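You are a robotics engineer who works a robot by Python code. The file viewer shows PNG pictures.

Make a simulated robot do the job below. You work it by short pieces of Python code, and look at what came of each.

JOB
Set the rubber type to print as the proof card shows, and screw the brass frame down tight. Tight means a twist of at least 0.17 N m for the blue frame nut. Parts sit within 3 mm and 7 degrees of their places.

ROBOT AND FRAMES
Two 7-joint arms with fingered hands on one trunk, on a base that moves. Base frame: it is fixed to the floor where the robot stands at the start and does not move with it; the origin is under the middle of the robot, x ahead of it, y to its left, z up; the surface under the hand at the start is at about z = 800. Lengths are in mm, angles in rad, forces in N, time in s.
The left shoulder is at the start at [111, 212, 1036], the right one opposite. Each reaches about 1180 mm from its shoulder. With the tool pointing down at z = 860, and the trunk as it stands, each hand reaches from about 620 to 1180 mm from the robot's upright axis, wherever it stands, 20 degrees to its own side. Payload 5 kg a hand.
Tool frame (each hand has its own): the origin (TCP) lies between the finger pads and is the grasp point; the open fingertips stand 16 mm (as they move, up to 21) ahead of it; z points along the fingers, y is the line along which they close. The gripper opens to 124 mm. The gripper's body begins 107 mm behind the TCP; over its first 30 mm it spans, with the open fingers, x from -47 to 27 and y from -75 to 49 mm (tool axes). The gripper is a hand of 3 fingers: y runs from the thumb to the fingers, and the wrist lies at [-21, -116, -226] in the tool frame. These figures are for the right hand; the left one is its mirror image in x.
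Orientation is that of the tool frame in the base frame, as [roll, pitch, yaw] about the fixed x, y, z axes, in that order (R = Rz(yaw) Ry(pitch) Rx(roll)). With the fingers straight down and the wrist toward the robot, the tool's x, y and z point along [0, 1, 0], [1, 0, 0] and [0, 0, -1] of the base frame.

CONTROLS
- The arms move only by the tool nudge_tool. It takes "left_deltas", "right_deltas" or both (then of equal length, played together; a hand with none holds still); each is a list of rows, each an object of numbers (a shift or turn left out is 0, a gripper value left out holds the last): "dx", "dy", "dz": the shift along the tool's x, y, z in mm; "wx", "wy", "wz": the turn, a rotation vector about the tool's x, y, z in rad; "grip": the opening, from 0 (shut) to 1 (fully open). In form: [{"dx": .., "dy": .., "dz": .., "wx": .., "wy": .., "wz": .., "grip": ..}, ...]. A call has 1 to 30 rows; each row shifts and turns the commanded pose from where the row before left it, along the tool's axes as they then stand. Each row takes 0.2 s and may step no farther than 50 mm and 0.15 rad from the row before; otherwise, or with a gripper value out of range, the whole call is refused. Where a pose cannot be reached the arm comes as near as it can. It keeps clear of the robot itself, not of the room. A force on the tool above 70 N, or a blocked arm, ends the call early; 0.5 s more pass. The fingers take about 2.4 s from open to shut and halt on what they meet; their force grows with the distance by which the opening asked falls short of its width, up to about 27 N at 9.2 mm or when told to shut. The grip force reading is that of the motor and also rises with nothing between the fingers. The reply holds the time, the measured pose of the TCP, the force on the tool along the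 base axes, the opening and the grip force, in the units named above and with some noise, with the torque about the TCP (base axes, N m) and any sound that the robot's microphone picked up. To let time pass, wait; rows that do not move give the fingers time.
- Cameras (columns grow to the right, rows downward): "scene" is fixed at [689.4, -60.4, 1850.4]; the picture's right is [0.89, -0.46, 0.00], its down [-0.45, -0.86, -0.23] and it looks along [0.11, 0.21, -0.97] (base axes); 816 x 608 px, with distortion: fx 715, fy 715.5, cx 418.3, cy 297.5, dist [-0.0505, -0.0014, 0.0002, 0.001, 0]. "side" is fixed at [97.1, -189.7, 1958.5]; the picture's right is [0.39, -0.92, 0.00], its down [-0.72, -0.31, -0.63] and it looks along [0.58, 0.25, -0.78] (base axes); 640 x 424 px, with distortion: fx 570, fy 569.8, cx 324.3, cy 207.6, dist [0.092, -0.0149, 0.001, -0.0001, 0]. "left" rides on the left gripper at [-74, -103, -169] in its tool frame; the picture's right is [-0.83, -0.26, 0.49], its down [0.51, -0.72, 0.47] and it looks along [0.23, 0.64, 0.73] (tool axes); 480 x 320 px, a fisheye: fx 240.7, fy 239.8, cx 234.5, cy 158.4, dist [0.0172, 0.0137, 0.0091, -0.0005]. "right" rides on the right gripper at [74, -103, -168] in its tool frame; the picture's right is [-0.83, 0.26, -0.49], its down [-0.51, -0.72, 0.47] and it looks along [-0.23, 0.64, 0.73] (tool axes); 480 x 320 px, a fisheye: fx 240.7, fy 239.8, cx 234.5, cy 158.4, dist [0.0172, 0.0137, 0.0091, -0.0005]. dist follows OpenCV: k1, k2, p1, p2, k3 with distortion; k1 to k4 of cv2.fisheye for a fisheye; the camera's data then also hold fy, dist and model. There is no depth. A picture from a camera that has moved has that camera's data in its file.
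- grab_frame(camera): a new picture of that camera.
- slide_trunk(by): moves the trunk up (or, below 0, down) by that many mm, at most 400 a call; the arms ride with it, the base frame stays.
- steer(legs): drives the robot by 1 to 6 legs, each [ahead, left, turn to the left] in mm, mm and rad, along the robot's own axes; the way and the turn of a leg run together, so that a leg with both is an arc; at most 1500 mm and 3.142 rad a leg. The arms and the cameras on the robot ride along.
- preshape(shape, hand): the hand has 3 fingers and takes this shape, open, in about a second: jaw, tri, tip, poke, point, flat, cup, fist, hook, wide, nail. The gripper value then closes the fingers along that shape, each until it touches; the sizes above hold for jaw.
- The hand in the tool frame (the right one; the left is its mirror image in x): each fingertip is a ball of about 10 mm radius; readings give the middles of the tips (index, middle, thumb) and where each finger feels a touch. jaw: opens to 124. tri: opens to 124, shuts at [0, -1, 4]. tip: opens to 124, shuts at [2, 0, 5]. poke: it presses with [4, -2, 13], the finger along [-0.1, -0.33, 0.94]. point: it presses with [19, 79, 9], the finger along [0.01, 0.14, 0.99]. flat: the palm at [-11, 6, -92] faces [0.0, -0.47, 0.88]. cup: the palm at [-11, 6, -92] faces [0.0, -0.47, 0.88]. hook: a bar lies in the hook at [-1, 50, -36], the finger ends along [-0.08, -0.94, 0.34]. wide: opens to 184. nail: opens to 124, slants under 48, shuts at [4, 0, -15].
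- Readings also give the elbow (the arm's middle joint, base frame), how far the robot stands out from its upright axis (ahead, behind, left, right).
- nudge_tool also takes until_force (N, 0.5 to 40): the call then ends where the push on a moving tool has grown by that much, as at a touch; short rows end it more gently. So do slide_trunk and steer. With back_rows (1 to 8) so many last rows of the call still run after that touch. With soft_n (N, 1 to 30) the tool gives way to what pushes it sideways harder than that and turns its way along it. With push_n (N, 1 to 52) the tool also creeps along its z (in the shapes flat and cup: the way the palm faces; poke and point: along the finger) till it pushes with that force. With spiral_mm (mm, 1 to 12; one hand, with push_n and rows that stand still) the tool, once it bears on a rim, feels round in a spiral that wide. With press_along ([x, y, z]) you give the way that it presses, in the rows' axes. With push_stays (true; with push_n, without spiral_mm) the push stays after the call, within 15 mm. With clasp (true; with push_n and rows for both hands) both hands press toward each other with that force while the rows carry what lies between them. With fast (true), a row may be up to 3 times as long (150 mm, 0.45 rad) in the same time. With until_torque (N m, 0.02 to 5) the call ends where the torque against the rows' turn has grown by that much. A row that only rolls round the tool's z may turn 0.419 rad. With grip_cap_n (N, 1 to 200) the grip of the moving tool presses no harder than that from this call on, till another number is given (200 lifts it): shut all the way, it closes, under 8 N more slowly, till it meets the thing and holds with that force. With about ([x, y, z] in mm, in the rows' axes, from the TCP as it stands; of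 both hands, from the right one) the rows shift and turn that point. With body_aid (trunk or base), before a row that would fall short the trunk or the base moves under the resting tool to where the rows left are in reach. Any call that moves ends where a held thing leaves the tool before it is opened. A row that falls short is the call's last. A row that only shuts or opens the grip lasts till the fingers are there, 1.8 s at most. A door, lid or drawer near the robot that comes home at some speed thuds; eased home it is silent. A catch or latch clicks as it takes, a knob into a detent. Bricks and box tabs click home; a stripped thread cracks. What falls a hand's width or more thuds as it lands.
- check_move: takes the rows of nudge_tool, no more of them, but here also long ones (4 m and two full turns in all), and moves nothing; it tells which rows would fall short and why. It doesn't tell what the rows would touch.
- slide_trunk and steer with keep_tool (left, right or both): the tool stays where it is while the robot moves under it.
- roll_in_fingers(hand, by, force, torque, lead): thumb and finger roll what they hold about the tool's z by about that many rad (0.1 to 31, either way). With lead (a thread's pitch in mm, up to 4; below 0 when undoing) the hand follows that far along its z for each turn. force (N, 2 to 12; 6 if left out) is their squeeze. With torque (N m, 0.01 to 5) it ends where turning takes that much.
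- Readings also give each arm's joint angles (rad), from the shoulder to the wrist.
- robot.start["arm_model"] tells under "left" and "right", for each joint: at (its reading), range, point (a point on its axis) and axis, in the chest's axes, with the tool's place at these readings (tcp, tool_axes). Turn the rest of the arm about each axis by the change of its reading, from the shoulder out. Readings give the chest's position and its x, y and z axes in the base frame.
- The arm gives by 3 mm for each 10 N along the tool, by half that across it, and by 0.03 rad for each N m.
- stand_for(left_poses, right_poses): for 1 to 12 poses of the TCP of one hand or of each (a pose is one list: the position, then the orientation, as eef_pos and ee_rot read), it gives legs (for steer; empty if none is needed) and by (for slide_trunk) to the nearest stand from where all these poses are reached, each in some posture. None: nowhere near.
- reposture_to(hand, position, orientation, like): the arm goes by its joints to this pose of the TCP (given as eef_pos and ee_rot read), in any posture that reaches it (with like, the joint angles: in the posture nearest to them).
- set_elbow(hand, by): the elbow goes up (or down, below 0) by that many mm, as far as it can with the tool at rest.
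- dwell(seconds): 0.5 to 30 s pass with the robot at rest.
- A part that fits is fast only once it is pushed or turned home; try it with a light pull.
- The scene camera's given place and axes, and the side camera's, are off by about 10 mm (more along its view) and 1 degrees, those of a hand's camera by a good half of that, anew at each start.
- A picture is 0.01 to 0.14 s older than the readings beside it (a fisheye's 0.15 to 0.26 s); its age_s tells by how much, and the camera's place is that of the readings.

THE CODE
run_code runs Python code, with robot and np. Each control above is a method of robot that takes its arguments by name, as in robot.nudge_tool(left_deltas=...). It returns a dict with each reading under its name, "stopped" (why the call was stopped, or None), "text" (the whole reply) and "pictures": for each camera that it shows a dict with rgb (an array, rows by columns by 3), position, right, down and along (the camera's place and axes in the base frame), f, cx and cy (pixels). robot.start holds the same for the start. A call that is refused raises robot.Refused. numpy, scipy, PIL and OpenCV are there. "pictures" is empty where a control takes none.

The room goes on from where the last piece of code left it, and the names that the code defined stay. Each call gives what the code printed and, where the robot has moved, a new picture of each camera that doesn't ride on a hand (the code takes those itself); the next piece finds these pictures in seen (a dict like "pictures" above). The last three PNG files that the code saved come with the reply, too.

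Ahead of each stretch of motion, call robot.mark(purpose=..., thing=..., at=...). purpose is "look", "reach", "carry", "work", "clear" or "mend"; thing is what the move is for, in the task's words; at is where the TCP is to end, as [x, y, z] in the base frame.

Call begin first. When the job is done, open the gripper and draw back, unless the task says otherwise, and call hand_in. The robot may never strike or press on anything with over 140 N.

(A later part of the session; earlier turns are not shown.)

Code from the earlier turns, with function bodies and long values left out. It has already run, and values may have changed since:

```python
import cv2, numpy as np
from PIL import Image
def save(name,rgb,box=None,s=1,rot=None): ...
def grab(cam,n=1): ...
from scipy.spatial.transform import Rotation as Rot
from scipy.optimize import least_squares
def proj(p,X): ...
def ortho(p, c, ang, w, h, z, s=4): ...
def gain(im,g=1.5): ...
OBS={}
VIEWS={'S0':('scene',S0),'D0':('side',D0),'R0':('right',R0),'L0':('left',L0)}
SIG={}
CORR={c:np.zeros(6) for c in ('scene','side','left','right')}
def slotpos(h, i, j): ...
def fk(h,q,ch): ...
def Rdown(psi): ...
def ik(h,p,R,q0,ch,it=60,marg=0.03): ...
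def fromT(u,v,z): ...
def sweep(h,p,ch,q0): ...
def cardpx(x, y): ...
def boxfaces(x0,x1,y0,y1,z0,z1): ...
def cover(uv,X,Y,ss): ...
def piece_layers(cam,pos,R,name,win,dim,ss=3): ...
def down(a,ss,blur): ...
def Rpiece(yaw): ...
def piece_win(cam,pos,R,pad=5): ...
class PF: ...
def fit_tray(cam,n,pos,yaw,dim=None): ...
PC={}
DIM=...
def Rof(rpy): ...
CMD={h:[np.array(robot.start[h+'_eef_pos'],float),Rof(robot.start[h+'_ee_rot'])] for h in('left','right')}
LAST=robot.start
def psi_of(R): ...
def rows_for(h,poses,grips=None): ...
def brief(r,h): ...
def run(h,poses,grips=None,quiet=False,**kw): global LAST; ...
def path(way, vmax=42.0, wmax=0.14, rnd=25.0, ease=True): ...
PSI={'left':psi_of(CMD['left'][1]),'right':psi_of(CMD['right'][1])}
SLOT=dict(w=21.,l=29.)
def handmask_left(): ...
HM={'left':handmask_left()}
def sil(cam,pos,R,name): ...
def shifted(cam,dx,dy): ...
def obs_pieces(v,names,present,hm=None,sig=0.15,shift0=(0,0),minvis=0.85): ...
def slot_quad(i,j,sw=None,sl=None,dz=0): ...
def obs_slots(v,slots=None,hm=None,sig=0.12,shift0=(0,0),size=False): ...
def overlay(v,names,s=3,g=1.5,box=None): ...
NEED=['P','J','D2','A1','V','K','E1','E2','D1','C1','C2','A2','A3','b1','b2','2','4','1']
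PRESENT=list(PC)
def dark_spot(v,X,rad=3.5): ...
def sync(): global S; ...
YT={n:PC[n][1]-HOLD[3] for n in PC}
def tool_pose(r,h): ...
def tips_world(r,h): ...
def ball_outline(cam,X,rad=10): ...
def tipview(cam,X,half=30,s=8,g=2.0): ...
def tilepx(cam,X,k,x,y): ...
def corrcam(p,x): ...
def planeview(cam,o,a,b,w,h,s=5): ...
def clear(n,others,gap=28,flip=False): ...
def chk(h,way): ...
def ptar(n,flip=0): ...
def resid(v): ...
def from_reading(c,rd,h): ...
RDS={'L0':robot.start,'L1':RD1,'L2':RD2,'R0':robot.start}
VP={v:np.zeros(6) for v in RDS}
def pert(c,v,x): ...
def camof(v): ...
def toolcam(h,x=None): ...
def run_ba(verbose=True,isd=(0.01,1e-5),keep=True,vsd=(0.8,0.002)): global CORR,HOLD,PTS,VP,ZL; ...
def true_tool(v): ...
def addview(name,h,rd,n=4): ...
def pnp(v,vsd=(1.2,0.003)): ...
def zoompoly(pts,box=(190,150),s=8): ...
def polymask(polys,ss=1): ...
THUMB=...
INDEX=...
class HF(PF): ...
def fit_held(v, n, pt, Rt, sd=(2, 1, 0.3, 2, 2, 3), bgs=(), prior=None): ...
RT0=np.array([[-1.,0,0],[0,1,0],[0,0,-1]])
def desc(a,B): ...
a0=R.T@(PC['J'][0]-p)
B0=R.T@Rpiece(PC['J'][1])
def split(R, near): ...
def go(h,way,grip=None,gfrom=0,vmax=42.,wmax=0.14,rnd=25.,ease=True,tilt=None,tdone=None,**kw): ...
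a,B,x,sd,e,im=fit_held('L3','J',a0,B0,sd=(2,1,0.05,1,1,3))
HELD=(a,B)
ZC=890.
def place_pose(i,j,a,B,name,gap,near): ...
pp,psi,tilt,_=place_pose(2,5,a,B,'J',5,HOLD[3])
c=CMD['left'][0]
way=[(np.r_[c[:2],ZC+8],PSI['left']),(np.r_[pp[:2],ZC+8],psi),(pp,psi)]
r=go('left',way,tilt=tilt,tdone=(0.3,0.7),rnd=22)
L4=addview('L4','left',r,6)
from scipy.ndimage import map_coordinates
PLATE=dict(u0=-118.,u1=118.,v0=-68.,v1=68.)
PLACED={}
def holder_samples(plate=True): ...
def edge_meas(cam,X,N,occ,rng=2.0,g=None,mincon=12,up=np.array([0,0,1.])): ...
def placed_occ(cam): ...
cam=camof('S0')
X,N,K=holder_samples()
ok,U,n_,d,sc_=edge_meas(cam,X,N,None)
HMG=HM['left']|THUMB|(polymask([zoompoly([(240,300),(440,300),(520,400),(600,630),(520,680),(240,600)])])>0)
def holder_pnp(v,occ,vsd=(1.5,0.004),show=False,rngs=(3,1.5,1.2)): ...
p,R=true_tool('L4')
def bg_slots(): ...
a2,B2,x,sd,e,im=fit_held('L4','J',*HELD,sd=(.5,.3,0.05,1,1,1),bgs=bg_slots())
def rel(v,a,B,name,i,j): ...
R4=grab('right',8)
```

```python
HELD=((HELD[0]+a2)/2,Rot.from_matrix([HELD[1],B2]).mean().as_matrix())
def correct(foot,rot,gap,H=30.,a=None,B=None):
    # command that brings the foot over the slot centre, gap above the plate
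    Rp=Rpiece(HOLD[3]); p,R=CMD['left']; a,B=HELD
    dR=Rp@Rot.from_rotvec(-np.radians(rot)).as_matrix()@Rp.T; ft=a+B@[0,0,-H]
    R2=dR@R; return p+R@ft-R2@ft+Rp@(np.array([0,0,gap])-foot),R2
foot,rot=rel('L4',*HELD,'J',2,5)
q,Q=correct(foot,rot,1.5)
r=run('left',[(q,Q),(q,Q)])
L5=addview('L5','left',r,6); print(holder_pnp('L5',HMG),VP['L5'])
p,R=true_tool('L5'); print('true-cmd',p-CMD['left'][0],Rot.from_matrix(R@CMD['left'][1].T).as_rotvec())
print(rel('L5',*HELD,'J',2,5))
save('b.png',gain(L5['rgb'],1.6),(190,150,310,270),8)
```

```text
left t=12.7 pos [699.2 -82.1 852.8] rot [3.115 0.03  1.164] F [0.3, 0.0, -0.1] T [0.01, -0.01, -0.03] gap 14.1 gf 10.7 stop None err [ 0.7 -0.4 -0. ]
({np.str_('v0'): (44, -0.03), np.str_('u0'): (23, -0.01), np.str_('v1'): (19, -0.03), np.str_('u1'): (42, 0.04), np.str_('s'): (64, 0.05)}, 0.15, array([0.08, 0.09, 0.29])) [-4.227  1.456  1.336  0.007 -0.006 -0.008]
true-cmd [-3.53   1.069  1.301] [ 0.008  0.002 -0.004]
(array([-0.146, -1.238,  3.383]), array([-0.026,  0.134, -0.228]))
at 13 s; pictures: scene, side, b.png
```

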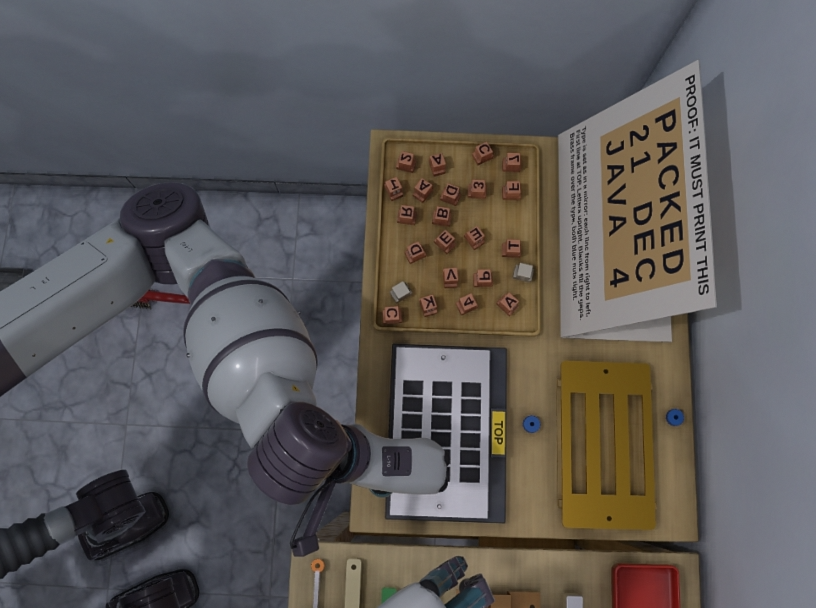

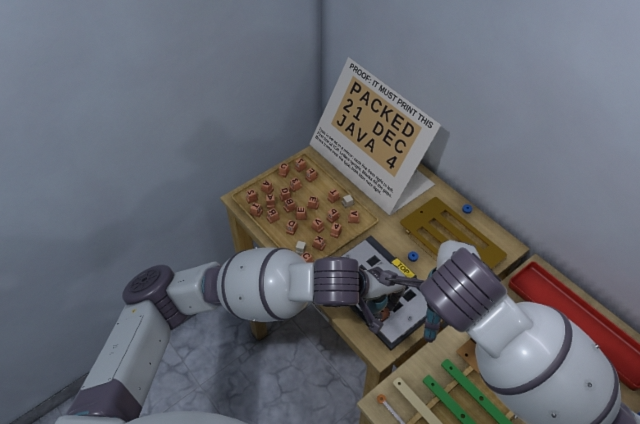

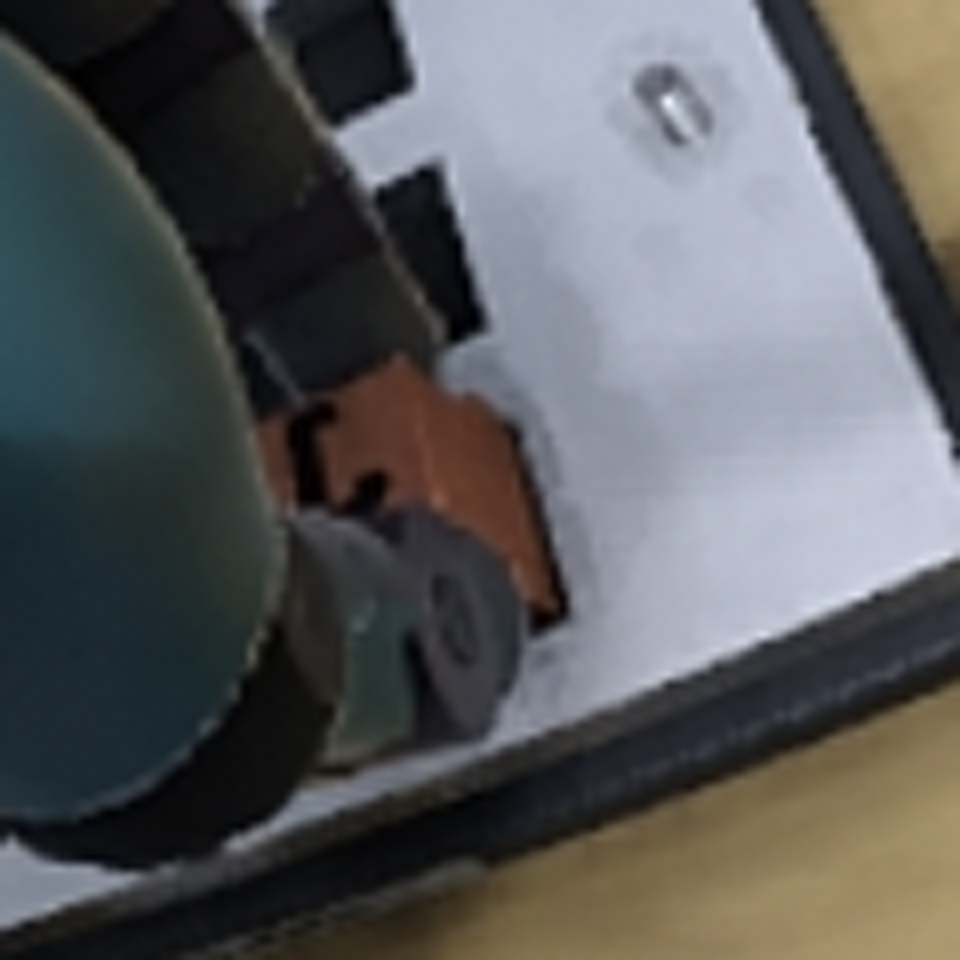

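```python
L5b=addview('L5b','left',r,4); print(holder_pnp('L5b',HMG),rel('L5b',*HELD,'J',2,5),L5b['position'],L5['position'])
r=robot.dwell(seconds=0.5); print(brief(r,'left'))
L6=addview('L6','left',r,4); print(holder_pnp('L6',HMG),VP['L6'])
p,R=true_tool('L6'); print('true-cmd',p-CMD['left'][0],Rot.from_matrix(R@CMD['left'][1].T).as_rotvec())
print(rel('L6',*HELD,'J',2,5))
```

```text
({np.str_('v0'): (44, -0.03), np.str_('u0'): (23, -0.01), np.str_('v1'): (19, -0.03), np.str_('u1'): (42, 0.05), np.str_('s'): (64, 0.05)}, 0.15, array([0.08, 0.09, 0.29])) (array([-0.147, -1.235,  3.374]), array([-0.023,  0.136, -0.229])) [ 572.1 -100.1 1021.1] [ 572.1 -100.1 1021.1]
left t=13.2 pos [699.  -82.3 853. ] rot [3.114 0.031 1.163] F [-0.3, 0.3, 1.2] T [0.02, -0.01, -0.01] gap 14.1 gf 10.1 stop None
({np.str_('v0'): (45, -0.04), np.str_('u0'): (21, 0.0), np.str_('v1'): (20, -0.01), np.str_('u1'): (42, 0.05), np.str_('s'): (67, 0.07)}, 0.12, array([0.07, 0.08, 0.25])) [-1.858  1.54   0.085  0.    -0.002  0.001]
true-cmd [-1.361  0.954  0.25 ] [-0.     0.004  0.004]
(array([-0.826,  0.768,  2.328]), array([ 0.046, -0.332,  0.239]))
at 13 s; pictures: scene, side
```

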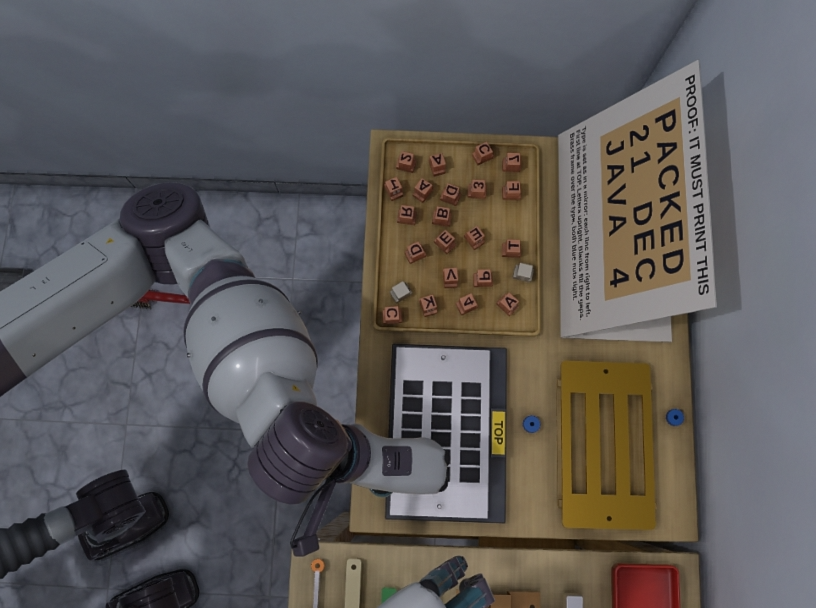

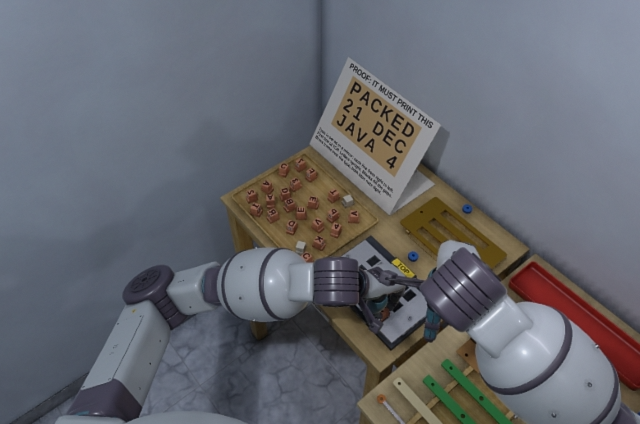

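```python
foot,rot=rel('L6',*HELD,'J',2,5)
q,Q=correct(foot,rot*0,1.6)
ps=[(q+[0,0,-d],Q) for d in(0,0.8,1.8,3,4.5,6,7.5,9,10,11,12,13)]
r=run('left',ps,until_force=3); print(r['text'][:200])
r2=robot.dwell(seconds=0.5); print(brief(r2,'left'),r2['left_mean force'])
L7=addview('L7','left',r2,4); print(holder_pnp('L7',HMG),VP['L7'])
print(rel('L7',*HELD,'J',2,5))
save('b.png',gain(L7['rgb'],1.6),(190,150,310,270),8)
```

```text
left t=15.1 pos [697.1 -82.7 848.6] rot [3.114 0.031 1.163] F [0.2, 0.6, -0.4] T [-0.01, 0.01, 0.02] gap 14.0 gf 9.9 stop stopped in row 7 (left hand): the force on the tool changed by as much as was asked; the commanded pose now lies on the row's line, as far along as the tool got err [-0.3 -0.6  9.5]
t: 15.1
left_eef_pos: [697.1, -82.7, 848.6]
left_ee_rot: [3.114, 0.031, 1.163]
left_contact_force: [0.2, 0.6, -0.4]
left_torque: [-0.01, 0.01, 0.02]
left_finger_gap: 14.0
left_finger_force: 9.9
left_s
left t=15.6 pos [697.7 -83.8 849.1] rot [3.117 0.032 1.164] F [-0.9, 2.4, 0.1] T [0.0, 0.04, -0.02] gap 14.4 gf 10.5 stop None [-0.67, 0.69, 0.05]
({np.str_('v0'): (45, -0.02), np.str_('u0'): (19, 0.02), np.str_('v1'): (19, -0.02), np.str_('u1'): (42, 0.07), np.str_('s'): (68, 0.11)}, 0.15, array([0.07, 0.08, 0.24])) [-1.314  1.452  0.589 -0.001 -0.004 -0.   ]
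(array([ 0.978,  0.796, -1.071]), array([-0.035, -0.424,  0.213]))
at 16 s; pictures: scene, side, b.png
```

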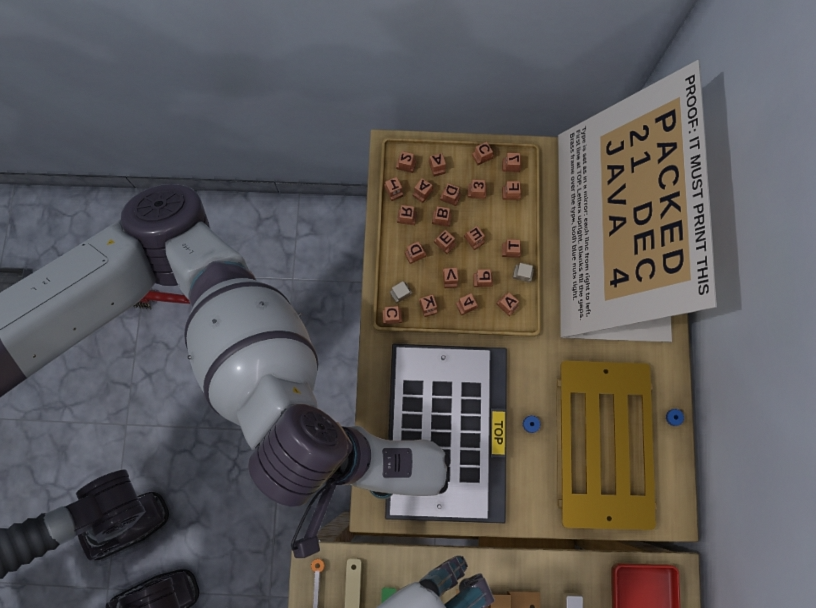

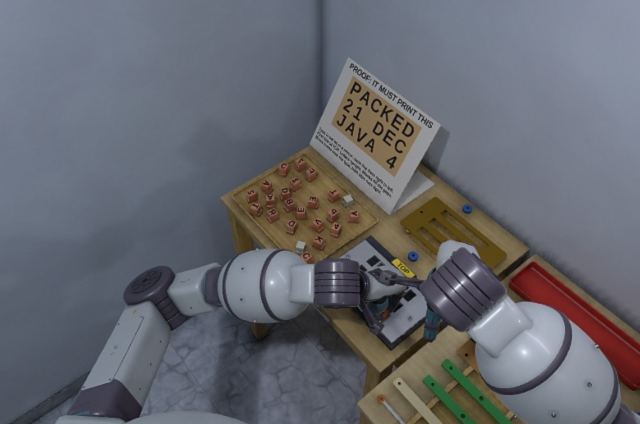

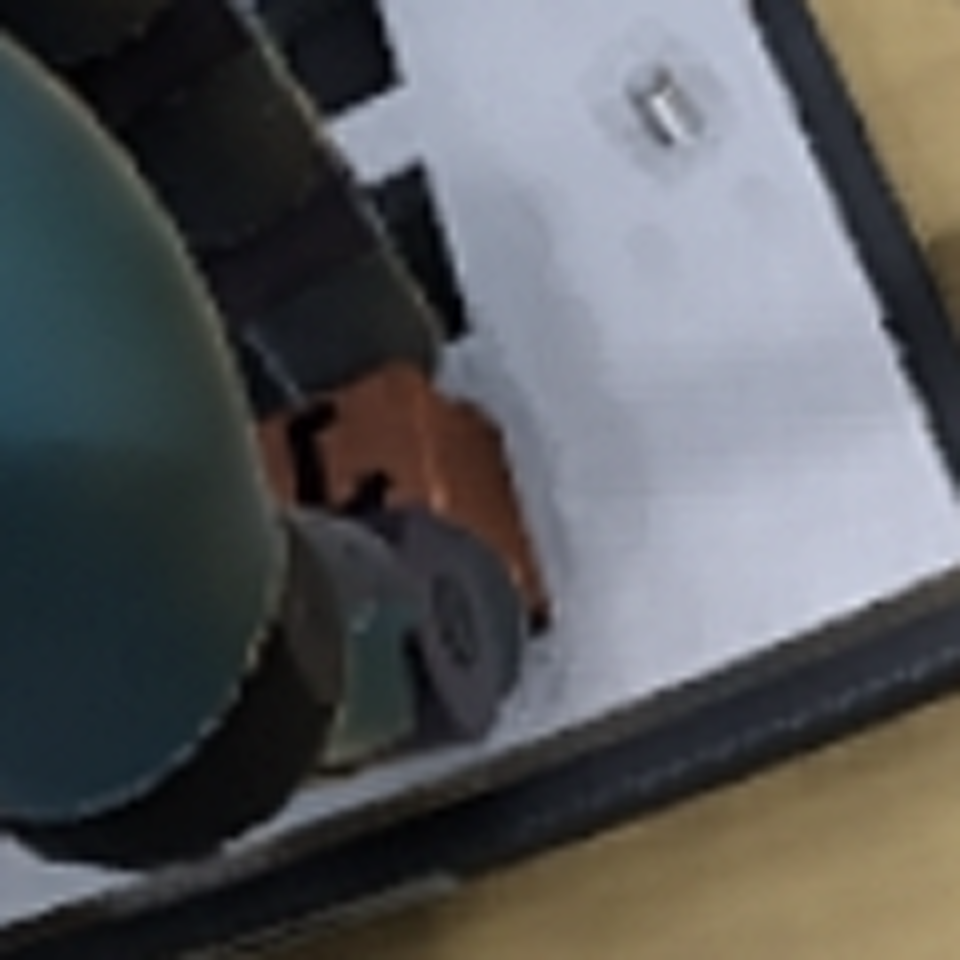

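```python
for v in('L6','L7'):
    a2,B2,x,sd,e,im=fit_held(v,'J',*HELD,sd=(1,.5,0.3,3,3,3),bgs=bg_slots()); print(v,desc(a2,B2),x.round(2),sd.round(2),e,rel(v,a2,B2,'J',2,5))
    p,R=true_tool(v); print('true',p,'reading',RDS[v]['left_eef_pos'],RDS[v]['left_fingertips'],RDS[v]['left_touch'])
Image.fromarray(im).save('a.png')
print(q,r['text'][-900:])
```

```text
L6 top [ 0.74  1.27 -0.89] foot [ 1.34  0.34 29.09] rot [1.8 1.1 5. ] [ 0.17  0.18  0.45  0.11 -0.26  0.83] [0.12 0.16 0.23 0.49 0.26 0.47] 5.388312507873331 (array([-0.869,  0.913,  1.881]), array([-0.019, -0.572, -0.6  ]))
true [697.142 -80.76  853.085] reading [699.0, -82.3, 853.0] [[-3.1, 16.5, 5.1], [12.3, -2.2, -70.5], [-0.7, -18.3, 2.6]] [[-1.2, 10.3, 5.0], None, [-0.4, -9.7, 3.5]]
L7 top [ 0.7   1.2  -0.83] foot [ 2.53 -0.33 29.07] rot [3.1 3.4 5.5] [0.13 0.12 0.5  1.31 2.07 1.34] [0.12 0.15 0.23 0.41 0.32 0.54] 5.534569551984904 (array([-0.203,  0.182, -1.551]), array([-1.457,  1.587, -1.105]))
true [696.386 -82.348 849.689] reading [697.7, -83.8, 849.1] [[-1.2, 15.5, 4.7], [12.3, -2.2, -70.5], [-0.1, -19.6, 2.5]] [[-2.6, 10.1, 4.5], None, [-0.9, -10.2, 4.5]]
[697.439 -82.088 852.107] ]
left_elbow: [525.0, 375.1, 857.5]
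right_eef_pos: [628.8, -190.8, 1093.7]
right_ee_rot: [3.141, 0.0, 1.57]
right_contact_force: [0.4, -0.1, 0.3]
right_torque: [0.03, 0.04, 0.0]
right_finger_gap: 123.8
right_finger_force: 0.0
right_shape: jaw
right_fingertips: [[8.4, 70.4, 4.1], [-16.4, 72.1, 5.6], [0.4, -71.7, 2.2]]
right_joint angles: [2.197, 0.846, -0.763, 2.176, -1.819, 2.009, -2.053]
right_elbow: [448.8, -553.2, 1043.6]
left joints allow a turn about the tool's z of: [3.491, -1.571]
trunk travel left (down, up): [-225.0, 339.0]
robot x, y, heading: [-0.4, 0.5, 0.002]
stands out: [755.0, 302.0, 463.0, 646.0]
chest position: [94.7, -0.3, 1048.4]
chest axes: [[0.7806, -0.0001, -0.625], [0.0, 1.0, -0.0001], [0.625, 0.0, 0.7806]]
stopped in row 7 (left hand): the force on the tool changed by as much as was asked; the commanded pose now lies on the row's line, as far along as the tool got
at 16 s; pictures: a.png
```

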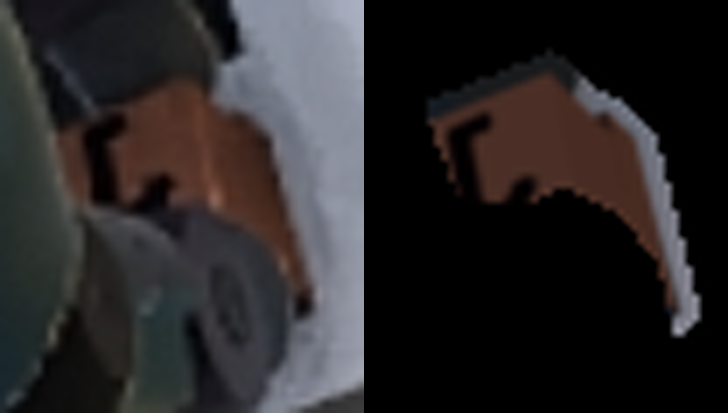

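```python
def run(h,poses,grips=None,quiet=False,**kw):
    global LAST
    for i in range(0,len(poses),30):
        ps=poses[i:i+30]; start=CMD[h]
        r=robot.nudge_tool(**{h+'_deltas':rows_for(h,ps,None if grips is None else grips[i:i+30])},**kw); LAST=r
        m=np.array(r[h+'_eef_pos'],float)
        if r['stopped'] and 'lies on the row' in r['stopped']:
            best=None; allp=[tuple(start)]+list(ps)
            for (a,A),(b,B) in zip(allp[:-1],allp[1:]):
                t=np.clip((m-a)@(b-a)/max((b-a)@(b-a),1e-9),0,1); c=a+t*(b-a); d=np.linalg.norm(c-m)
                if best is None or d<=best[0]: best=(d,c,A@Rot.from_rotvec(t*Rot.from_matrix(A.T@B).as_rotvec()).as_matrix())
            CMD[h]=[best[1],best[2]]
        elif r['stopped'] or any(k in kw for k in('push_n','soft_n')): CMD[h]=[m,Rof(r[h+'_ee_rot'])]
        else: CMD[h]=[ps[-1][0].copy(),ps[-1][1].copy()]
        if not quiet: print(brief(r,h),'err',(m-CMD[h][0]).round(1))
        if r['stopped']: break
    return r
CMD['left']=[np.r_[q[:2],848.8],Q]
q2=CMD['left'][0]+Rpiece(HOLD[3])@[-0.4,-0.5,0]
r=run('left',[(q2+[0,0,-d],Q) for d in(1,2.5,4,5.5,7,8,9,10,11,12)],until_force=6)
r2=robot.dwell(seconds=0.5); print(brief(r2,'left'),r2['left_mean force'],r2['left_fingertips'],r2['left_touch'])
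L8=addview('L8','left',r2,4); print(holder_pnp('L8',HMG),VP['L8'])
print(rel('L8',*HELD,'J',2,5))
save('b.png',gain(L8['rgb'],1.6),(190,150,310,270),8)
```

```text
left t=17.9 pos [696.9 -80.5 838.9] rot [3.114 0.031 1.165] F [1.2, 1.1, 3.6] T [0.04, 0.0, -0.04] gap 16.8 gf 9.9 stop None err [-0.3  1.   2.1]
left t=18.4 pos [696.8 -80.6 839.1] rot [3.114 0.031 1.165] F [0.3, 0.5, 5.4] T [0.07, 0.06, -0.01] gap 15.3 gf 10.5 stop None [0.02, 0.35, 4.18] [[-1.2, 15.5, 4.7], [12.3, -2.2, -70.5], [-0.4, -17.8, 4.2]] [[-1.7, 9.8, 5.2], None, [0.0, -10.2, 4.2]]
({np.str_('v0'): (44, 0.02), np.str_('u0'): (13, -0.07), np.str_('v1'): (19, -0.04), np.str_('u1'): (42, 0.04), np.str_('s'): (78, 0.02)}, 0.14, array([0.07, 0.07, 0.21])) [-0.45  -0.815  0.561 -0.    -0.002 -0.001]
(array([  0.13 ,   0.377, -11.096]), array([ 0.058, -0.348,  0.231]))
at 18 s; pictures: scene, side, b.png
```

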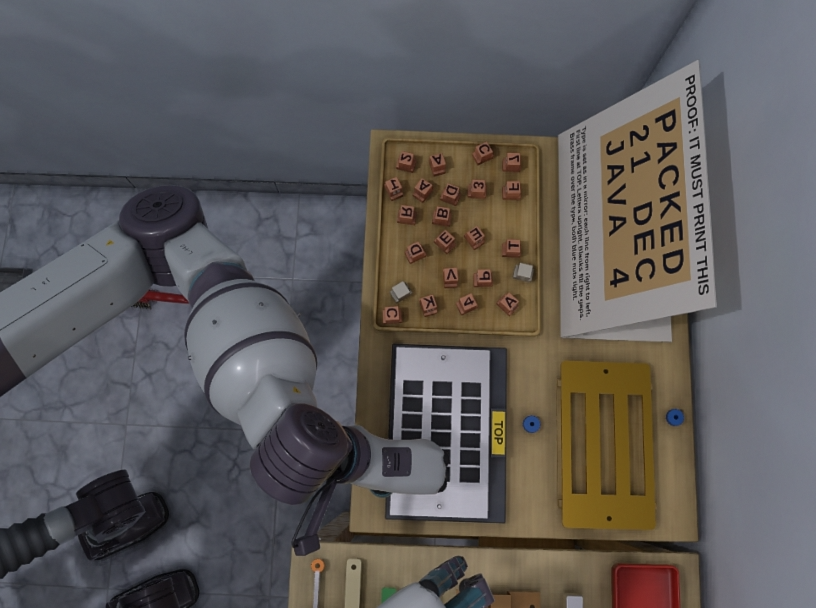

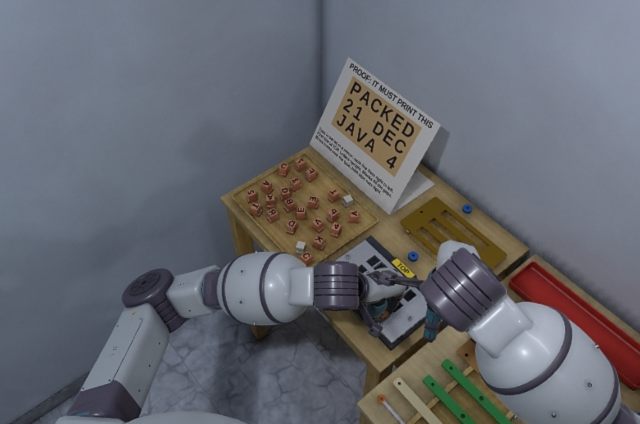

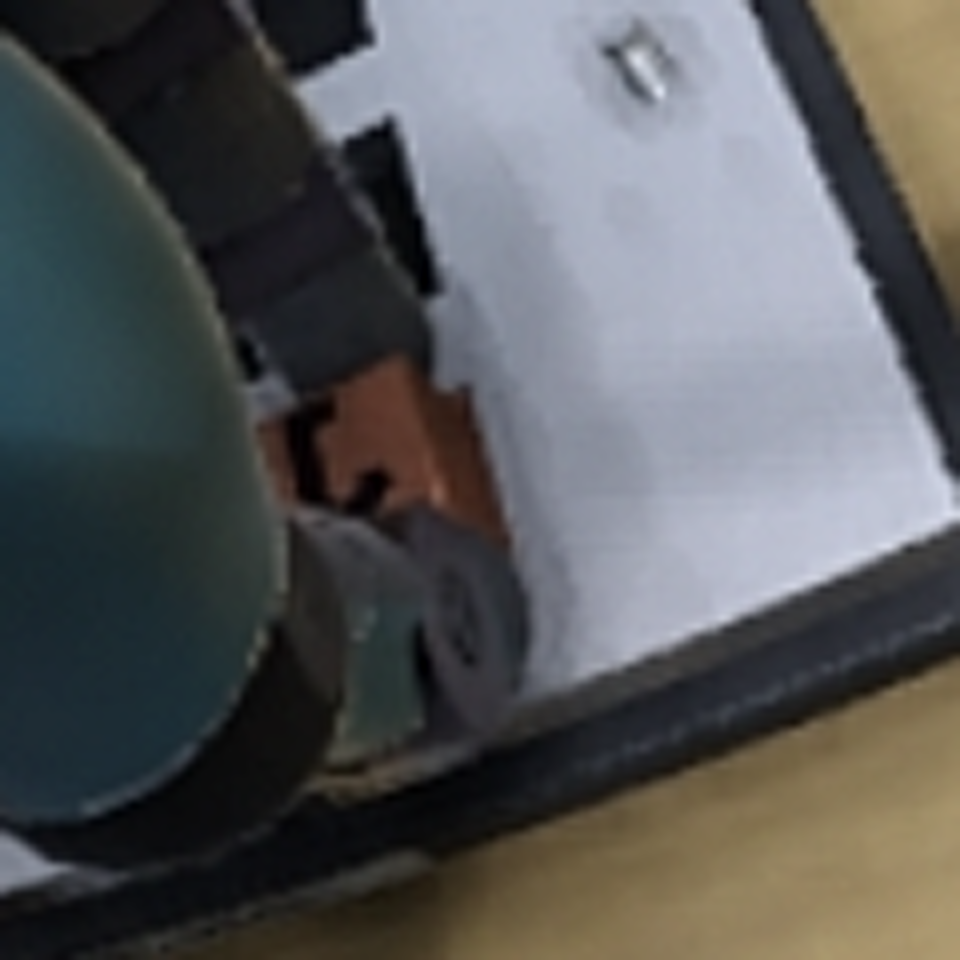

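```python
PINCH=np.array([-1.0,0.8,4.0]); PYAW=np.radians(3.5)
BIAS=[]   # (cmd pose, true pose)
def note_bias(v,cmd): BIAS.append(((cmd[0].copy(),cmd[1].copy()),true_tool(v),v))
BIAS.append(((np.array([998.196,203.848,832.957]),Rdown(PC['J'][1]+np.radians(2.5))),true_tool('L3'),'L3'))
BIAS.append(((true_tool('L6')[0]-[-1.361,0.954,0.25],Q),true_tool('L6'),'L6'))
def bias(p,R):
    # kernel regression of true-cmd over place and yaw
    def ker(p1,R1,p2,R2):
        c=R1[:2,:2]@R2[:2,:2].T; K=np.zeros((3,3)); K[:2,:2]=1.5**2*c
        d2=np.sum((p1[:2]-p2[:2])**2)/250**2+(psi_d(R1,R2)/1.2)**2
        return K+np.eye(3)*(1.5**2+0.6**2*np.exp(-d2/2))
    n=len(BIAS); Kn=np.block([[ker(*a[0],*b[0]) for b in BIAS] for a in BIAS])+0.55**2*np.eye(3*n)
    y=np.concatenate([b[1][0]-b[0][0] for b in BIAS]); k=np.hstack([ker(p,R,*b[0]) for b in BIAS])
    return k@np.linalg.solve(Kn,y)
def psi_d(R1,R2): return np.angle(np.exp(1j*(psi_of(R1)-psi_of(R2))))
def pick_pose(n,flip=0,depth=5,dy=0):
    psi=YT[n]+HOLD[3]+flip*np.pi+PYAW; R=Rdown(psi)
    return PC[n][0]+[0,0,-depth]-R@(PINCH-[0,dy,0]),psi
def release_rows(shift=0.,gap=25):
    p,R=CMD['left']; y=R[:,1]*[1,1,0]
    robot.mark(purpose='clear',thing='rubber type '+CUR,at=[float(v) for v in p+[0,0,20]])
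    return run('left',[(p+y*shift,R),(p+y*shift,R)],[gap/124,None],quiet=True)
def settle(h='left'):
    global LAST
    LAST=robot.dwell(seconds=0.5); return LAST
def label(n): return 'blank' if n[0]=='b' else n[0]
def to_hover(n,flip=0,gap=28,hover=22,dy=0,depth=5):
    g,psi=pick_pose(n,flip,depth,dy); g=g-bias(g,Rdown(psi)); c=CMD['left'][0]; a=PSI['left']
    zt=875.
    top=np.r_[g[:2],ZL+hover]
    way=[(np.r_[c[:2],zt],a),(np.r_[g[:2],zt+5],psi),(top,psi)]
    t=chk('left',way)
    if not t.startswith('every row'): print(t); return None
    robot.mark(purpose='reach',thing='rubber type '+label(n),at=[float(v) for v in g])
    return go('left',way,grip=gap/124,gfrom=3,rnd=14,tdone=(0.2,0.7))
NV=[10]
def look_tray(skip=(),nmax=9):
    NV[0]+=1; v='L%d'%NV[0]; addview(v,'left',LAST,3)
    p,R=CMD['left']; pr,Rr=tool_pose(LAST,'left'); VP[v]=np.r_[p+bias(p,R)-pr,0,0,0]
    cam=camof(v); names=[n for n in NEED if n in PRESENT and n not in skip]
    names.sort(key=lambda n:np.linalg.norm(PC[n][0]-p))
    for it in range(2):
        o=obs_pieces(v,names,[n for n in PRESENT if n not in skip],hm=HMG if skip else HM['left'],minvis=0.75,sig=0.1)
        k=pnp(v)
        if not o or max(np.abs(x[0]).max() for x in o.values())<1.5: break
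    print(v,'pnp',k,'true-cmd',(true_tool(v)[0]-p).round(2),'pred',bias(p,R).round(2),'rot',np.degrees(Rot.from_matrix(true_tool(v)[1]@R.T).as_rotvec()).round(2))
    return v
CUR='J'; r=release_rows(0,25); print(brief(r,'left')); PLACED[2,5]='J'
r=to_hover('A2'); settle(); v=look_tray(); note_bias(v,CMD['left'])
p,R=true_tool(v); print('A2 in tool',R.T@(PC['A2'][0]-p))
Image.fromarray(overlay(v,PRESENT)).save('a.png')
```

```text
left t=20.9 pos [697.2 -81.2 841. ] rot [3.114 0.031 1.165] F [0.1, 0.8, 0.2] T [-0.01, 0.0, -0.02] gap 23.5 gf 0.0 stop None
left t=24.4 pos [939.3 323.8 853.8] rot [ 3.136  0.001 -0.11 ] F [-0.7, 0.4, 0.3] T [0.0, 0.0, 0.0] gap 25.7 gf 0.0 stop None err [-0.4  0.2 -1.3]
L11 pnp (10, np.float64(2.0827271508153853)) true-cmd [ 2.03 -9.53 -8.5 ] pred [-0.73  0.   -0.68] rot [-0.11  7.08  0.76]
A2 in tool [-2.986 -8.635 13.847]
at 25 s; pictures: scene, side, a.png
```

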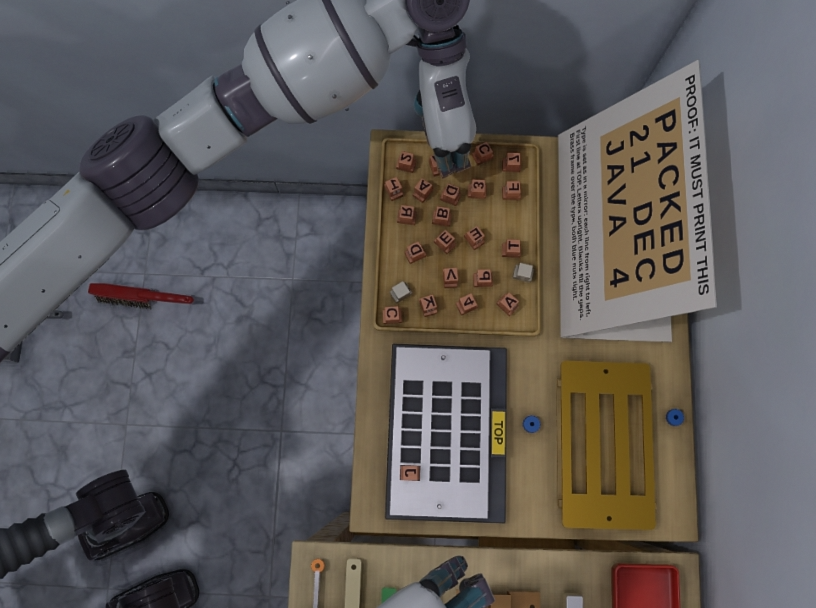

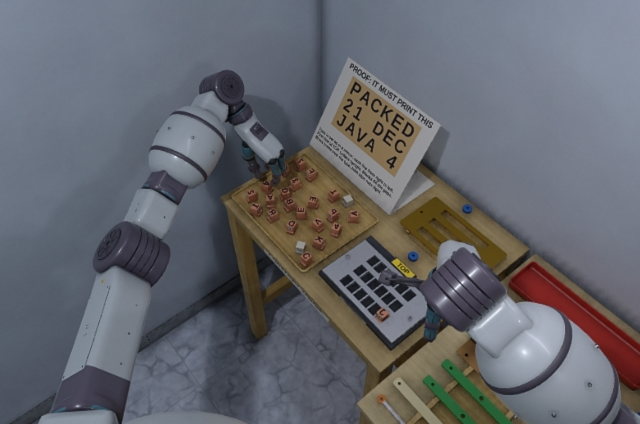

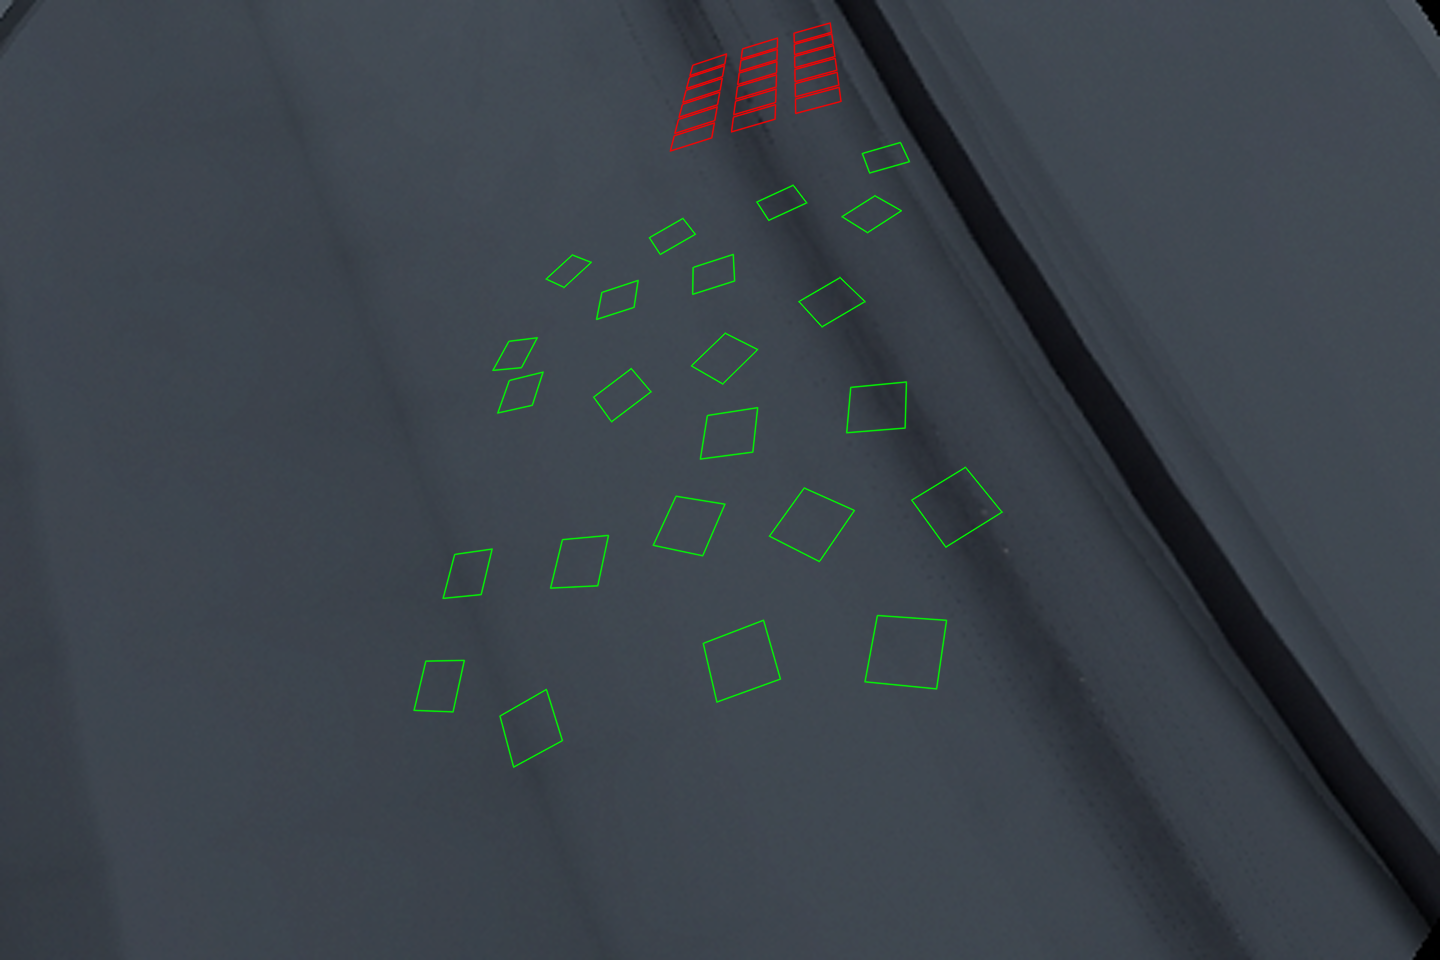

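```python
BIAS.pop()
def dropview(v):
    for k in [k for k in OBS if k[0]==v]: del OBS[k]
    VIEWS.pop(v,None); VP.pop(v,None)
dropview(v); print(LAST['text'][:420])
def static_cams(n=4):
    s=corrcam(grab('scene',n),CORR['scene']); d=corrcam(grab('side',n),CORR['side'])
    rr=pert(corrcam(from_reading(grab('right',n),robot.start,'right'),CORR['right']),'R0',VP['R0']); return s,d,rr
s_,d_,r_=static_cams()
p,R=CMD['left']; T=np.array(LAST['left_fingertips'])@R.T+p+bias(p,R)
Image.fromarray(np.vstack([np.hstack([tipview(c,T[k],28,8,1.7) for c in(s_,d_,r_)]) for k in(0,2)])).save('a.png')
def check_placed(cam):
    out={}
    for (i,j),n in PLACED.items():
        H=24.3 if n[0]=='b' else 30; pos=slotpos(HOLD,i,j)+[0,0,H-10.5]; out[n]=pos
    return out
pos=slotpos(HOLD,2,5)+[0,0,19.5]
Image.fromarray(np.hstack([gain(ortho(c,pos[:2],HOLD[3],60,60,pos[2],7),1.4) for c in(s_,d_,r_)])).save('b.png')
```

```text
t: 24.9
left_eef_pos: [939.3, 323.7, 854.0]
left_ee_rot: [3.136, 0.001, -0.109]
left_contact_force: [-0.4, -0.8, -0.9]
left_mean force: [-0.32, 0.08, 0.16]
left_torque: [0.01, 0.0, 0.02]
left_finger_gap: 25.7
left_finger_force: 0.1
left_shape: tip
left_fingertips: [[-1.8, 23.4, 5.0], [13.1, -3.8, -57.1], [0.5, -24.8, 3.8]]
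left_joint angles: [2.066, 0.494, -0.794, 0.665, 1.587, -1.84, -1.478]
left_elbow: [540.5, 416.
at 25 s; pictures: a.png, b.png
```

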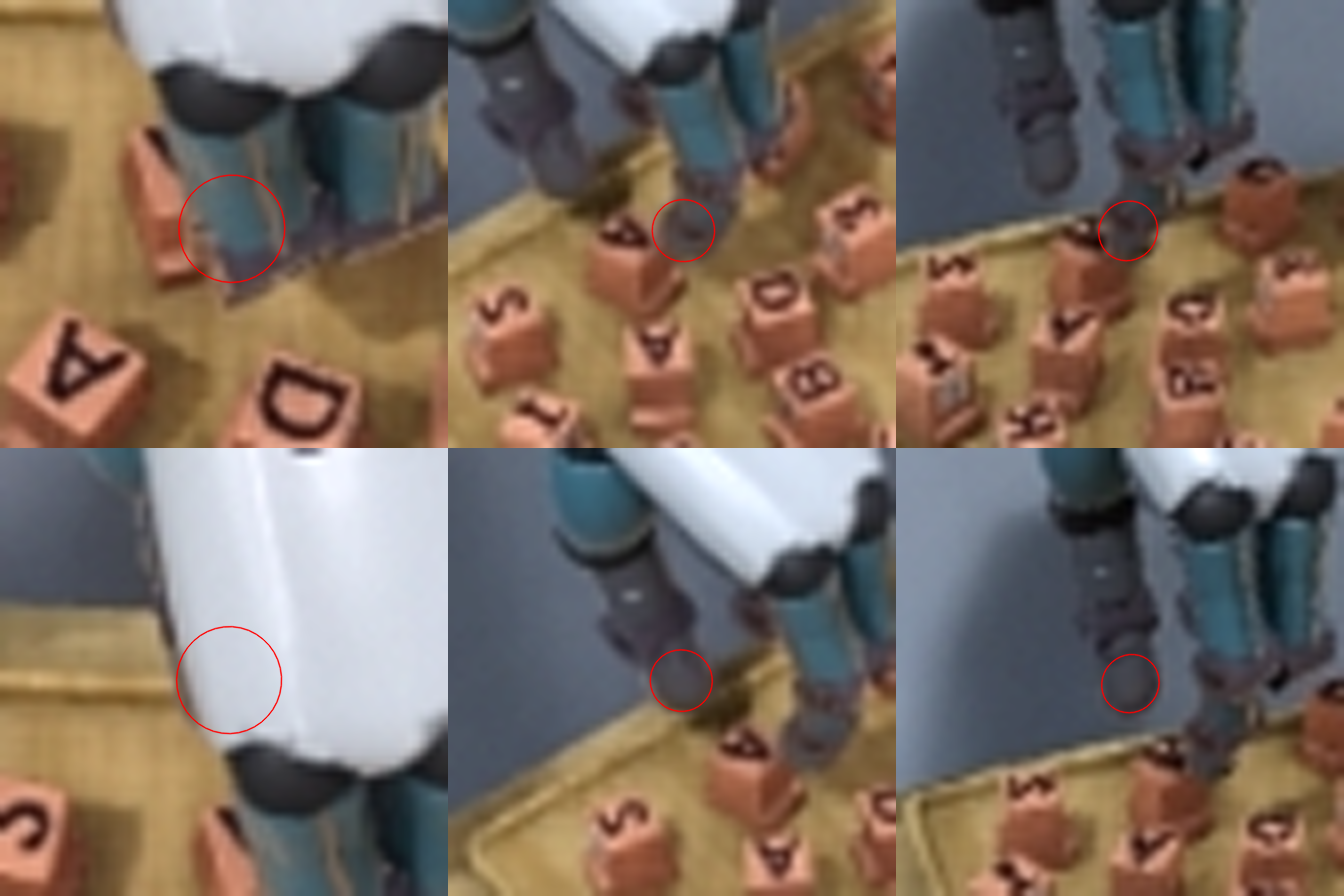

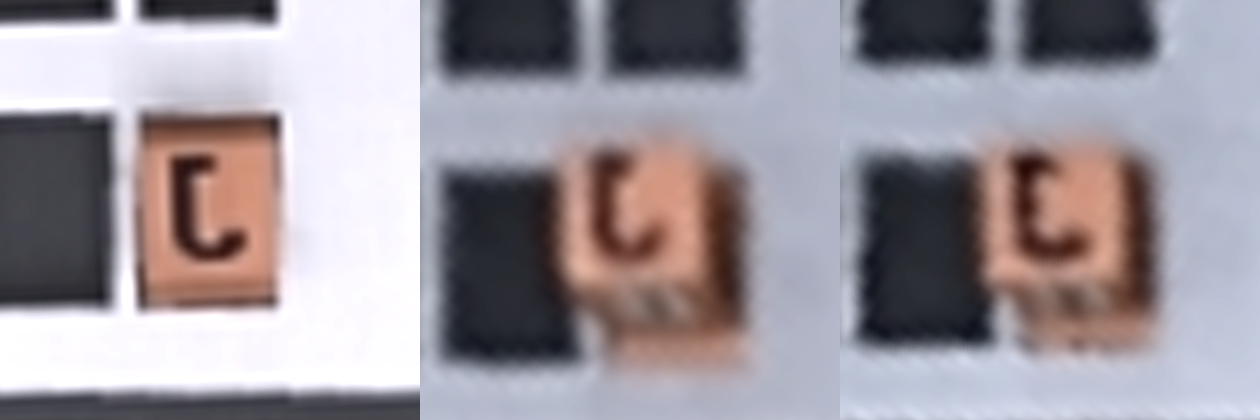

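```python
SEAT=10.5
def HT(n): return 24.3 if n[0]=='b' else 30.
def placed_pose(i,j,n): return slotpos(HOLD,i,j)+[0,0,HT(n)-SEAT],Rpiece(HOLD[3])
def sil_above(cam,i,j,n):
    pos,R=placed_pose(i,j,n); h=HT(n)-SEAT
    q=np.array([(x,y,0) for x in(-10,10) for y in(-10,10)]+[(x,y,-h) for x in(-10,10) for y in(-14,14)],float)
    m=np.zeros(cam['rgb'].shape[:2],np.uint8); cv2.fillConvexPoly(m,cv2.convexHull((proj(cam,q@R.T+pos)*16).astype(np.int32)),1,shift=4); return m>0
def placed_occ(cam):
    m=np.zeros(cam['rgb'].shape[:2],bool)
    for (i,j),n in PLACED.items(): m|=sil_above(cam,i,j,n)
    return cv2.dilate(m.astype(np.uint8),np.ones((3,3),np.uint8))>0
def other_occ(cam,n,pos,R):
    me=sil(cam,pos,R,n); inner=cv2.erode(me.astype(np.uint8),np.ones((5,5),np.uint8))>0; occ=np.zeros_like(me)
    side=R[:,0]*np.sign(R[:,0]@(cam['position']-pos)); near=R[:,1]*np.sign(R[:,1]@(cam['position']-pos))
    items=[(sil_above(cam,i,j,m),placed_pose(i,j,m)[0]) for (i,j),m in PLACED.items()]+[(sil(cam,PC[m][0],Rpiece(PC[m][1]),m),PC[m][0]) for m in PRESENT if m!=n]
    for s,c in items:
        if np.linalg.norm((c-pos)[:2])>70: continue
        s=cv2.dilate(s.astype(np.uint8),np.ones((3,3),np.uint8))>0
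        front=(c-pos)@side>12 and (c-pos)@near>-12
        occ|=s if front else s&~inner
    return occ
def fit_held(v,n,pt,Rt,sd=(2,1,0.3,2,2,3),bgs=(),cut=0):
    cam=camof(v); p,R=true_tool(v); sd=np.array(sd,float); x=np.zeros(6)
    dim=dict(DIM); dim['H']-=cut; dim['Hb']-=cut; dim['hf']=max(0.3,dim['hf']-cut)
    def pose(x): return pt+x[:3],Rot.from_rotvec(np.radians(x[3:])).as_matrix()@Rt
    global THUMB
    T0_=THUMB
    for it in range(3):
        a,B=pose(x); THUMB=T0_|other_occ(cam,n,p+R@a,R@B)
        try: hf=HF(cam,n,p+R@a,R@B,bgs)
        finally: THUMB=T0_
        def f(y):
            a,B=pose(y-100); return np.r_[hf.res(p+R@a,R@B,dim),(y-100)/sd*30]
        def loss(z):
            o=np.array([2*(np.sqrt(1+z)-1),1/np.sqrt(1+z),-0.5*(1+z)**-1.5]); o[0,-6:]=z[-6:]; o[1,-6:]=1; o[2,-6:]=0; return o
        r=least_squares(f,x+100,diff_step=np.array([.0015]*3+[.006]*3),loss=loss,f_scale=8,max_nfev=12); dx=r.x-100-x; x=r.x-100
        if it and np.abs(dx[:3]).max()<0.2: break
    a,B=pose(x); cov=np.linalg.inv(r.jac.T@r.jac)*30**2
    g=110/max(np.median(hf.y),1)
    im=np.hstack([cv2.resize(np.clip(k*g,0,255).astype(np.uint8),(350,400),interpolation=cv2.INTER_CUBIC) for k in(hf.img,hf.res(p+R@a,R@B,dim,show=True))])
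    return a,B,x,np.sqrt(np.diag(cov)),np.sqrt(np.mean(r.fun[:-6]**2)),im
def descend_close(n,flip=0,depth=5,dy=0,v=None):
    global CUR
    g,psi=pick_pose(n,flip,depth,dy); g=g-bias(g,Rdown(psi))
    r=go('left',[(np.r_[g[:2],g[2]+12],psi),(g,psi)],vmax=9,rnd=3,until_force=4,quiet=True)
    if r['stopped']: print(brief(r,'left')); return False
    r=run('left',[tuple(CMD['left'])],[0.0],grip_cap_n=10); CUR=n; PRESENT.remove(n)
    print(r['left_fingertips'],r['left_touch'])
    return r['left_touch'][0] is not None and r['left_touch'][2] is not None
def nominal_held(flip=0,depth=5):
    B=Rot.from_rotvec(np.radians([1.3,0.6,3.9])).as_matrix()@RT0
    if flip: B=B@np.diag([-1,-1,1.])
    return np.array([-0.8,1.1,4.0-depth]),B
def carry(n,i,j,flip=0,gap=4.):
    pp,psi,tilt,R=place_pose(i,j,*HELD,n,gap,HOLD[3]-flip*np.pi); pp=pp-bias(pp,R); c=CMD['left'][0]
    way=[(np.r_[c[:2],ZC+4],PSI['left']),(np.r_[pp[:2],ZC+6],psi),(pp,psi)]
    t=chk('left',way)
    if not t.startswith('every row'): print(t); return None
    robot.mark(purpose='carry',thing='rubber type '+label(n),at=[float(v) for v in pp-[0,0,gap+7.5]])
    ps=None
    return go('left',way,tilt=tilt,tdone=(0.3,0.7),rnd=18)
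def look_holder(bias_note=True):
    NV[0]+=1; v='L%d'%NV[0]; addview(v,'left',LAST,3)
    p,R=CMD['left']; pr,Rr=tool_pose(LAST,'left'); VP[v]=np.r_[(p+bias(p,R)-pr)/2,0,0,0]
    k=holder_pnp(v,HMG)
    print(v,sum(x[0] for x in k[0].values()),k[1:],'true-cmd',(true_tool(v)[0]-p).round(2),'pred',bias(p,R).round(2),'rot',np.degrees(Rot.from_matrix(true_tool(v)[1]@R.T).as_rotvec()).round(2))
    if bias_note and k[1]<0.3: note_bias(v,CMD['left'])
    return v
if descend_close('A2',depth=4.5,dy=-0.8):
    HELD=nominal_held(depth=4.5); carry('A2',2,2,gap=5); settle(); v=look_holder()
    a,B,x,sd,e,im=fit_held(v,'A2',*HELD,sd=(2,.4,.6,2,2,2),bgs=bg_slots()); print(desc(a,B),x.round(2),sd.round(2),e); HELD=(a,B)
    print(rel(v,a,B,'A2',2,2)); Image.fromarray(im).save('a.png'); save('b.png',gain(VIEWS[v][1]['rgb'],1.6),(190,150,310,270),6)
```

```text
left t=27.8 pos [938.7 322.8 832.8] rot [ 3.136  0.001 -0.109] F [-0.1, -0.1, 0.5] T [0.04, -0.02, 0.02] gap 15.3 gf 10.5 stop None err [-1.1 -1.6 -0.5]
[[-1.8, 18.5, 5.5], [12.3, -3.9, -62.7], [-0.4, -17.4, 3.5]] [[-1.7, 11.1, 4.9], None, [-1.3, -9.7, 4.0]]
left t=31.1 pos [729.7 -16.6 857.9] rot [3.12  0.017 1.155] F [-0.5, -0.3, -0.4] T [0.01, 0.0, -0.02] gap 14.9 gf 9.7 stop None err [-1.5  0.1  1.1]
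L12 496 (0.13, array([0.07, 0.05, 0.12])) true-cmd [-1.38  1.37  2.  ] pred [-1.2   0.52 -0.19] rot [-0.2   0.08 -0.03]
top [-1.51  1.42 -0.46] foot [-1.22  0.75 29.53] rot [1.3 0.5 3.9] [-0.71  0.32  0.04  0.   -0.09 -0.01] [0.18 0.25 0.39 0.72 0.43 0.71] 5.8439497058810845
(array([ 0.179, -0.17 ,  7.173]), array([ 0.028, -0.303, -0.021]))
at 32 s; pictures: scene, side, a.png, b.png
```

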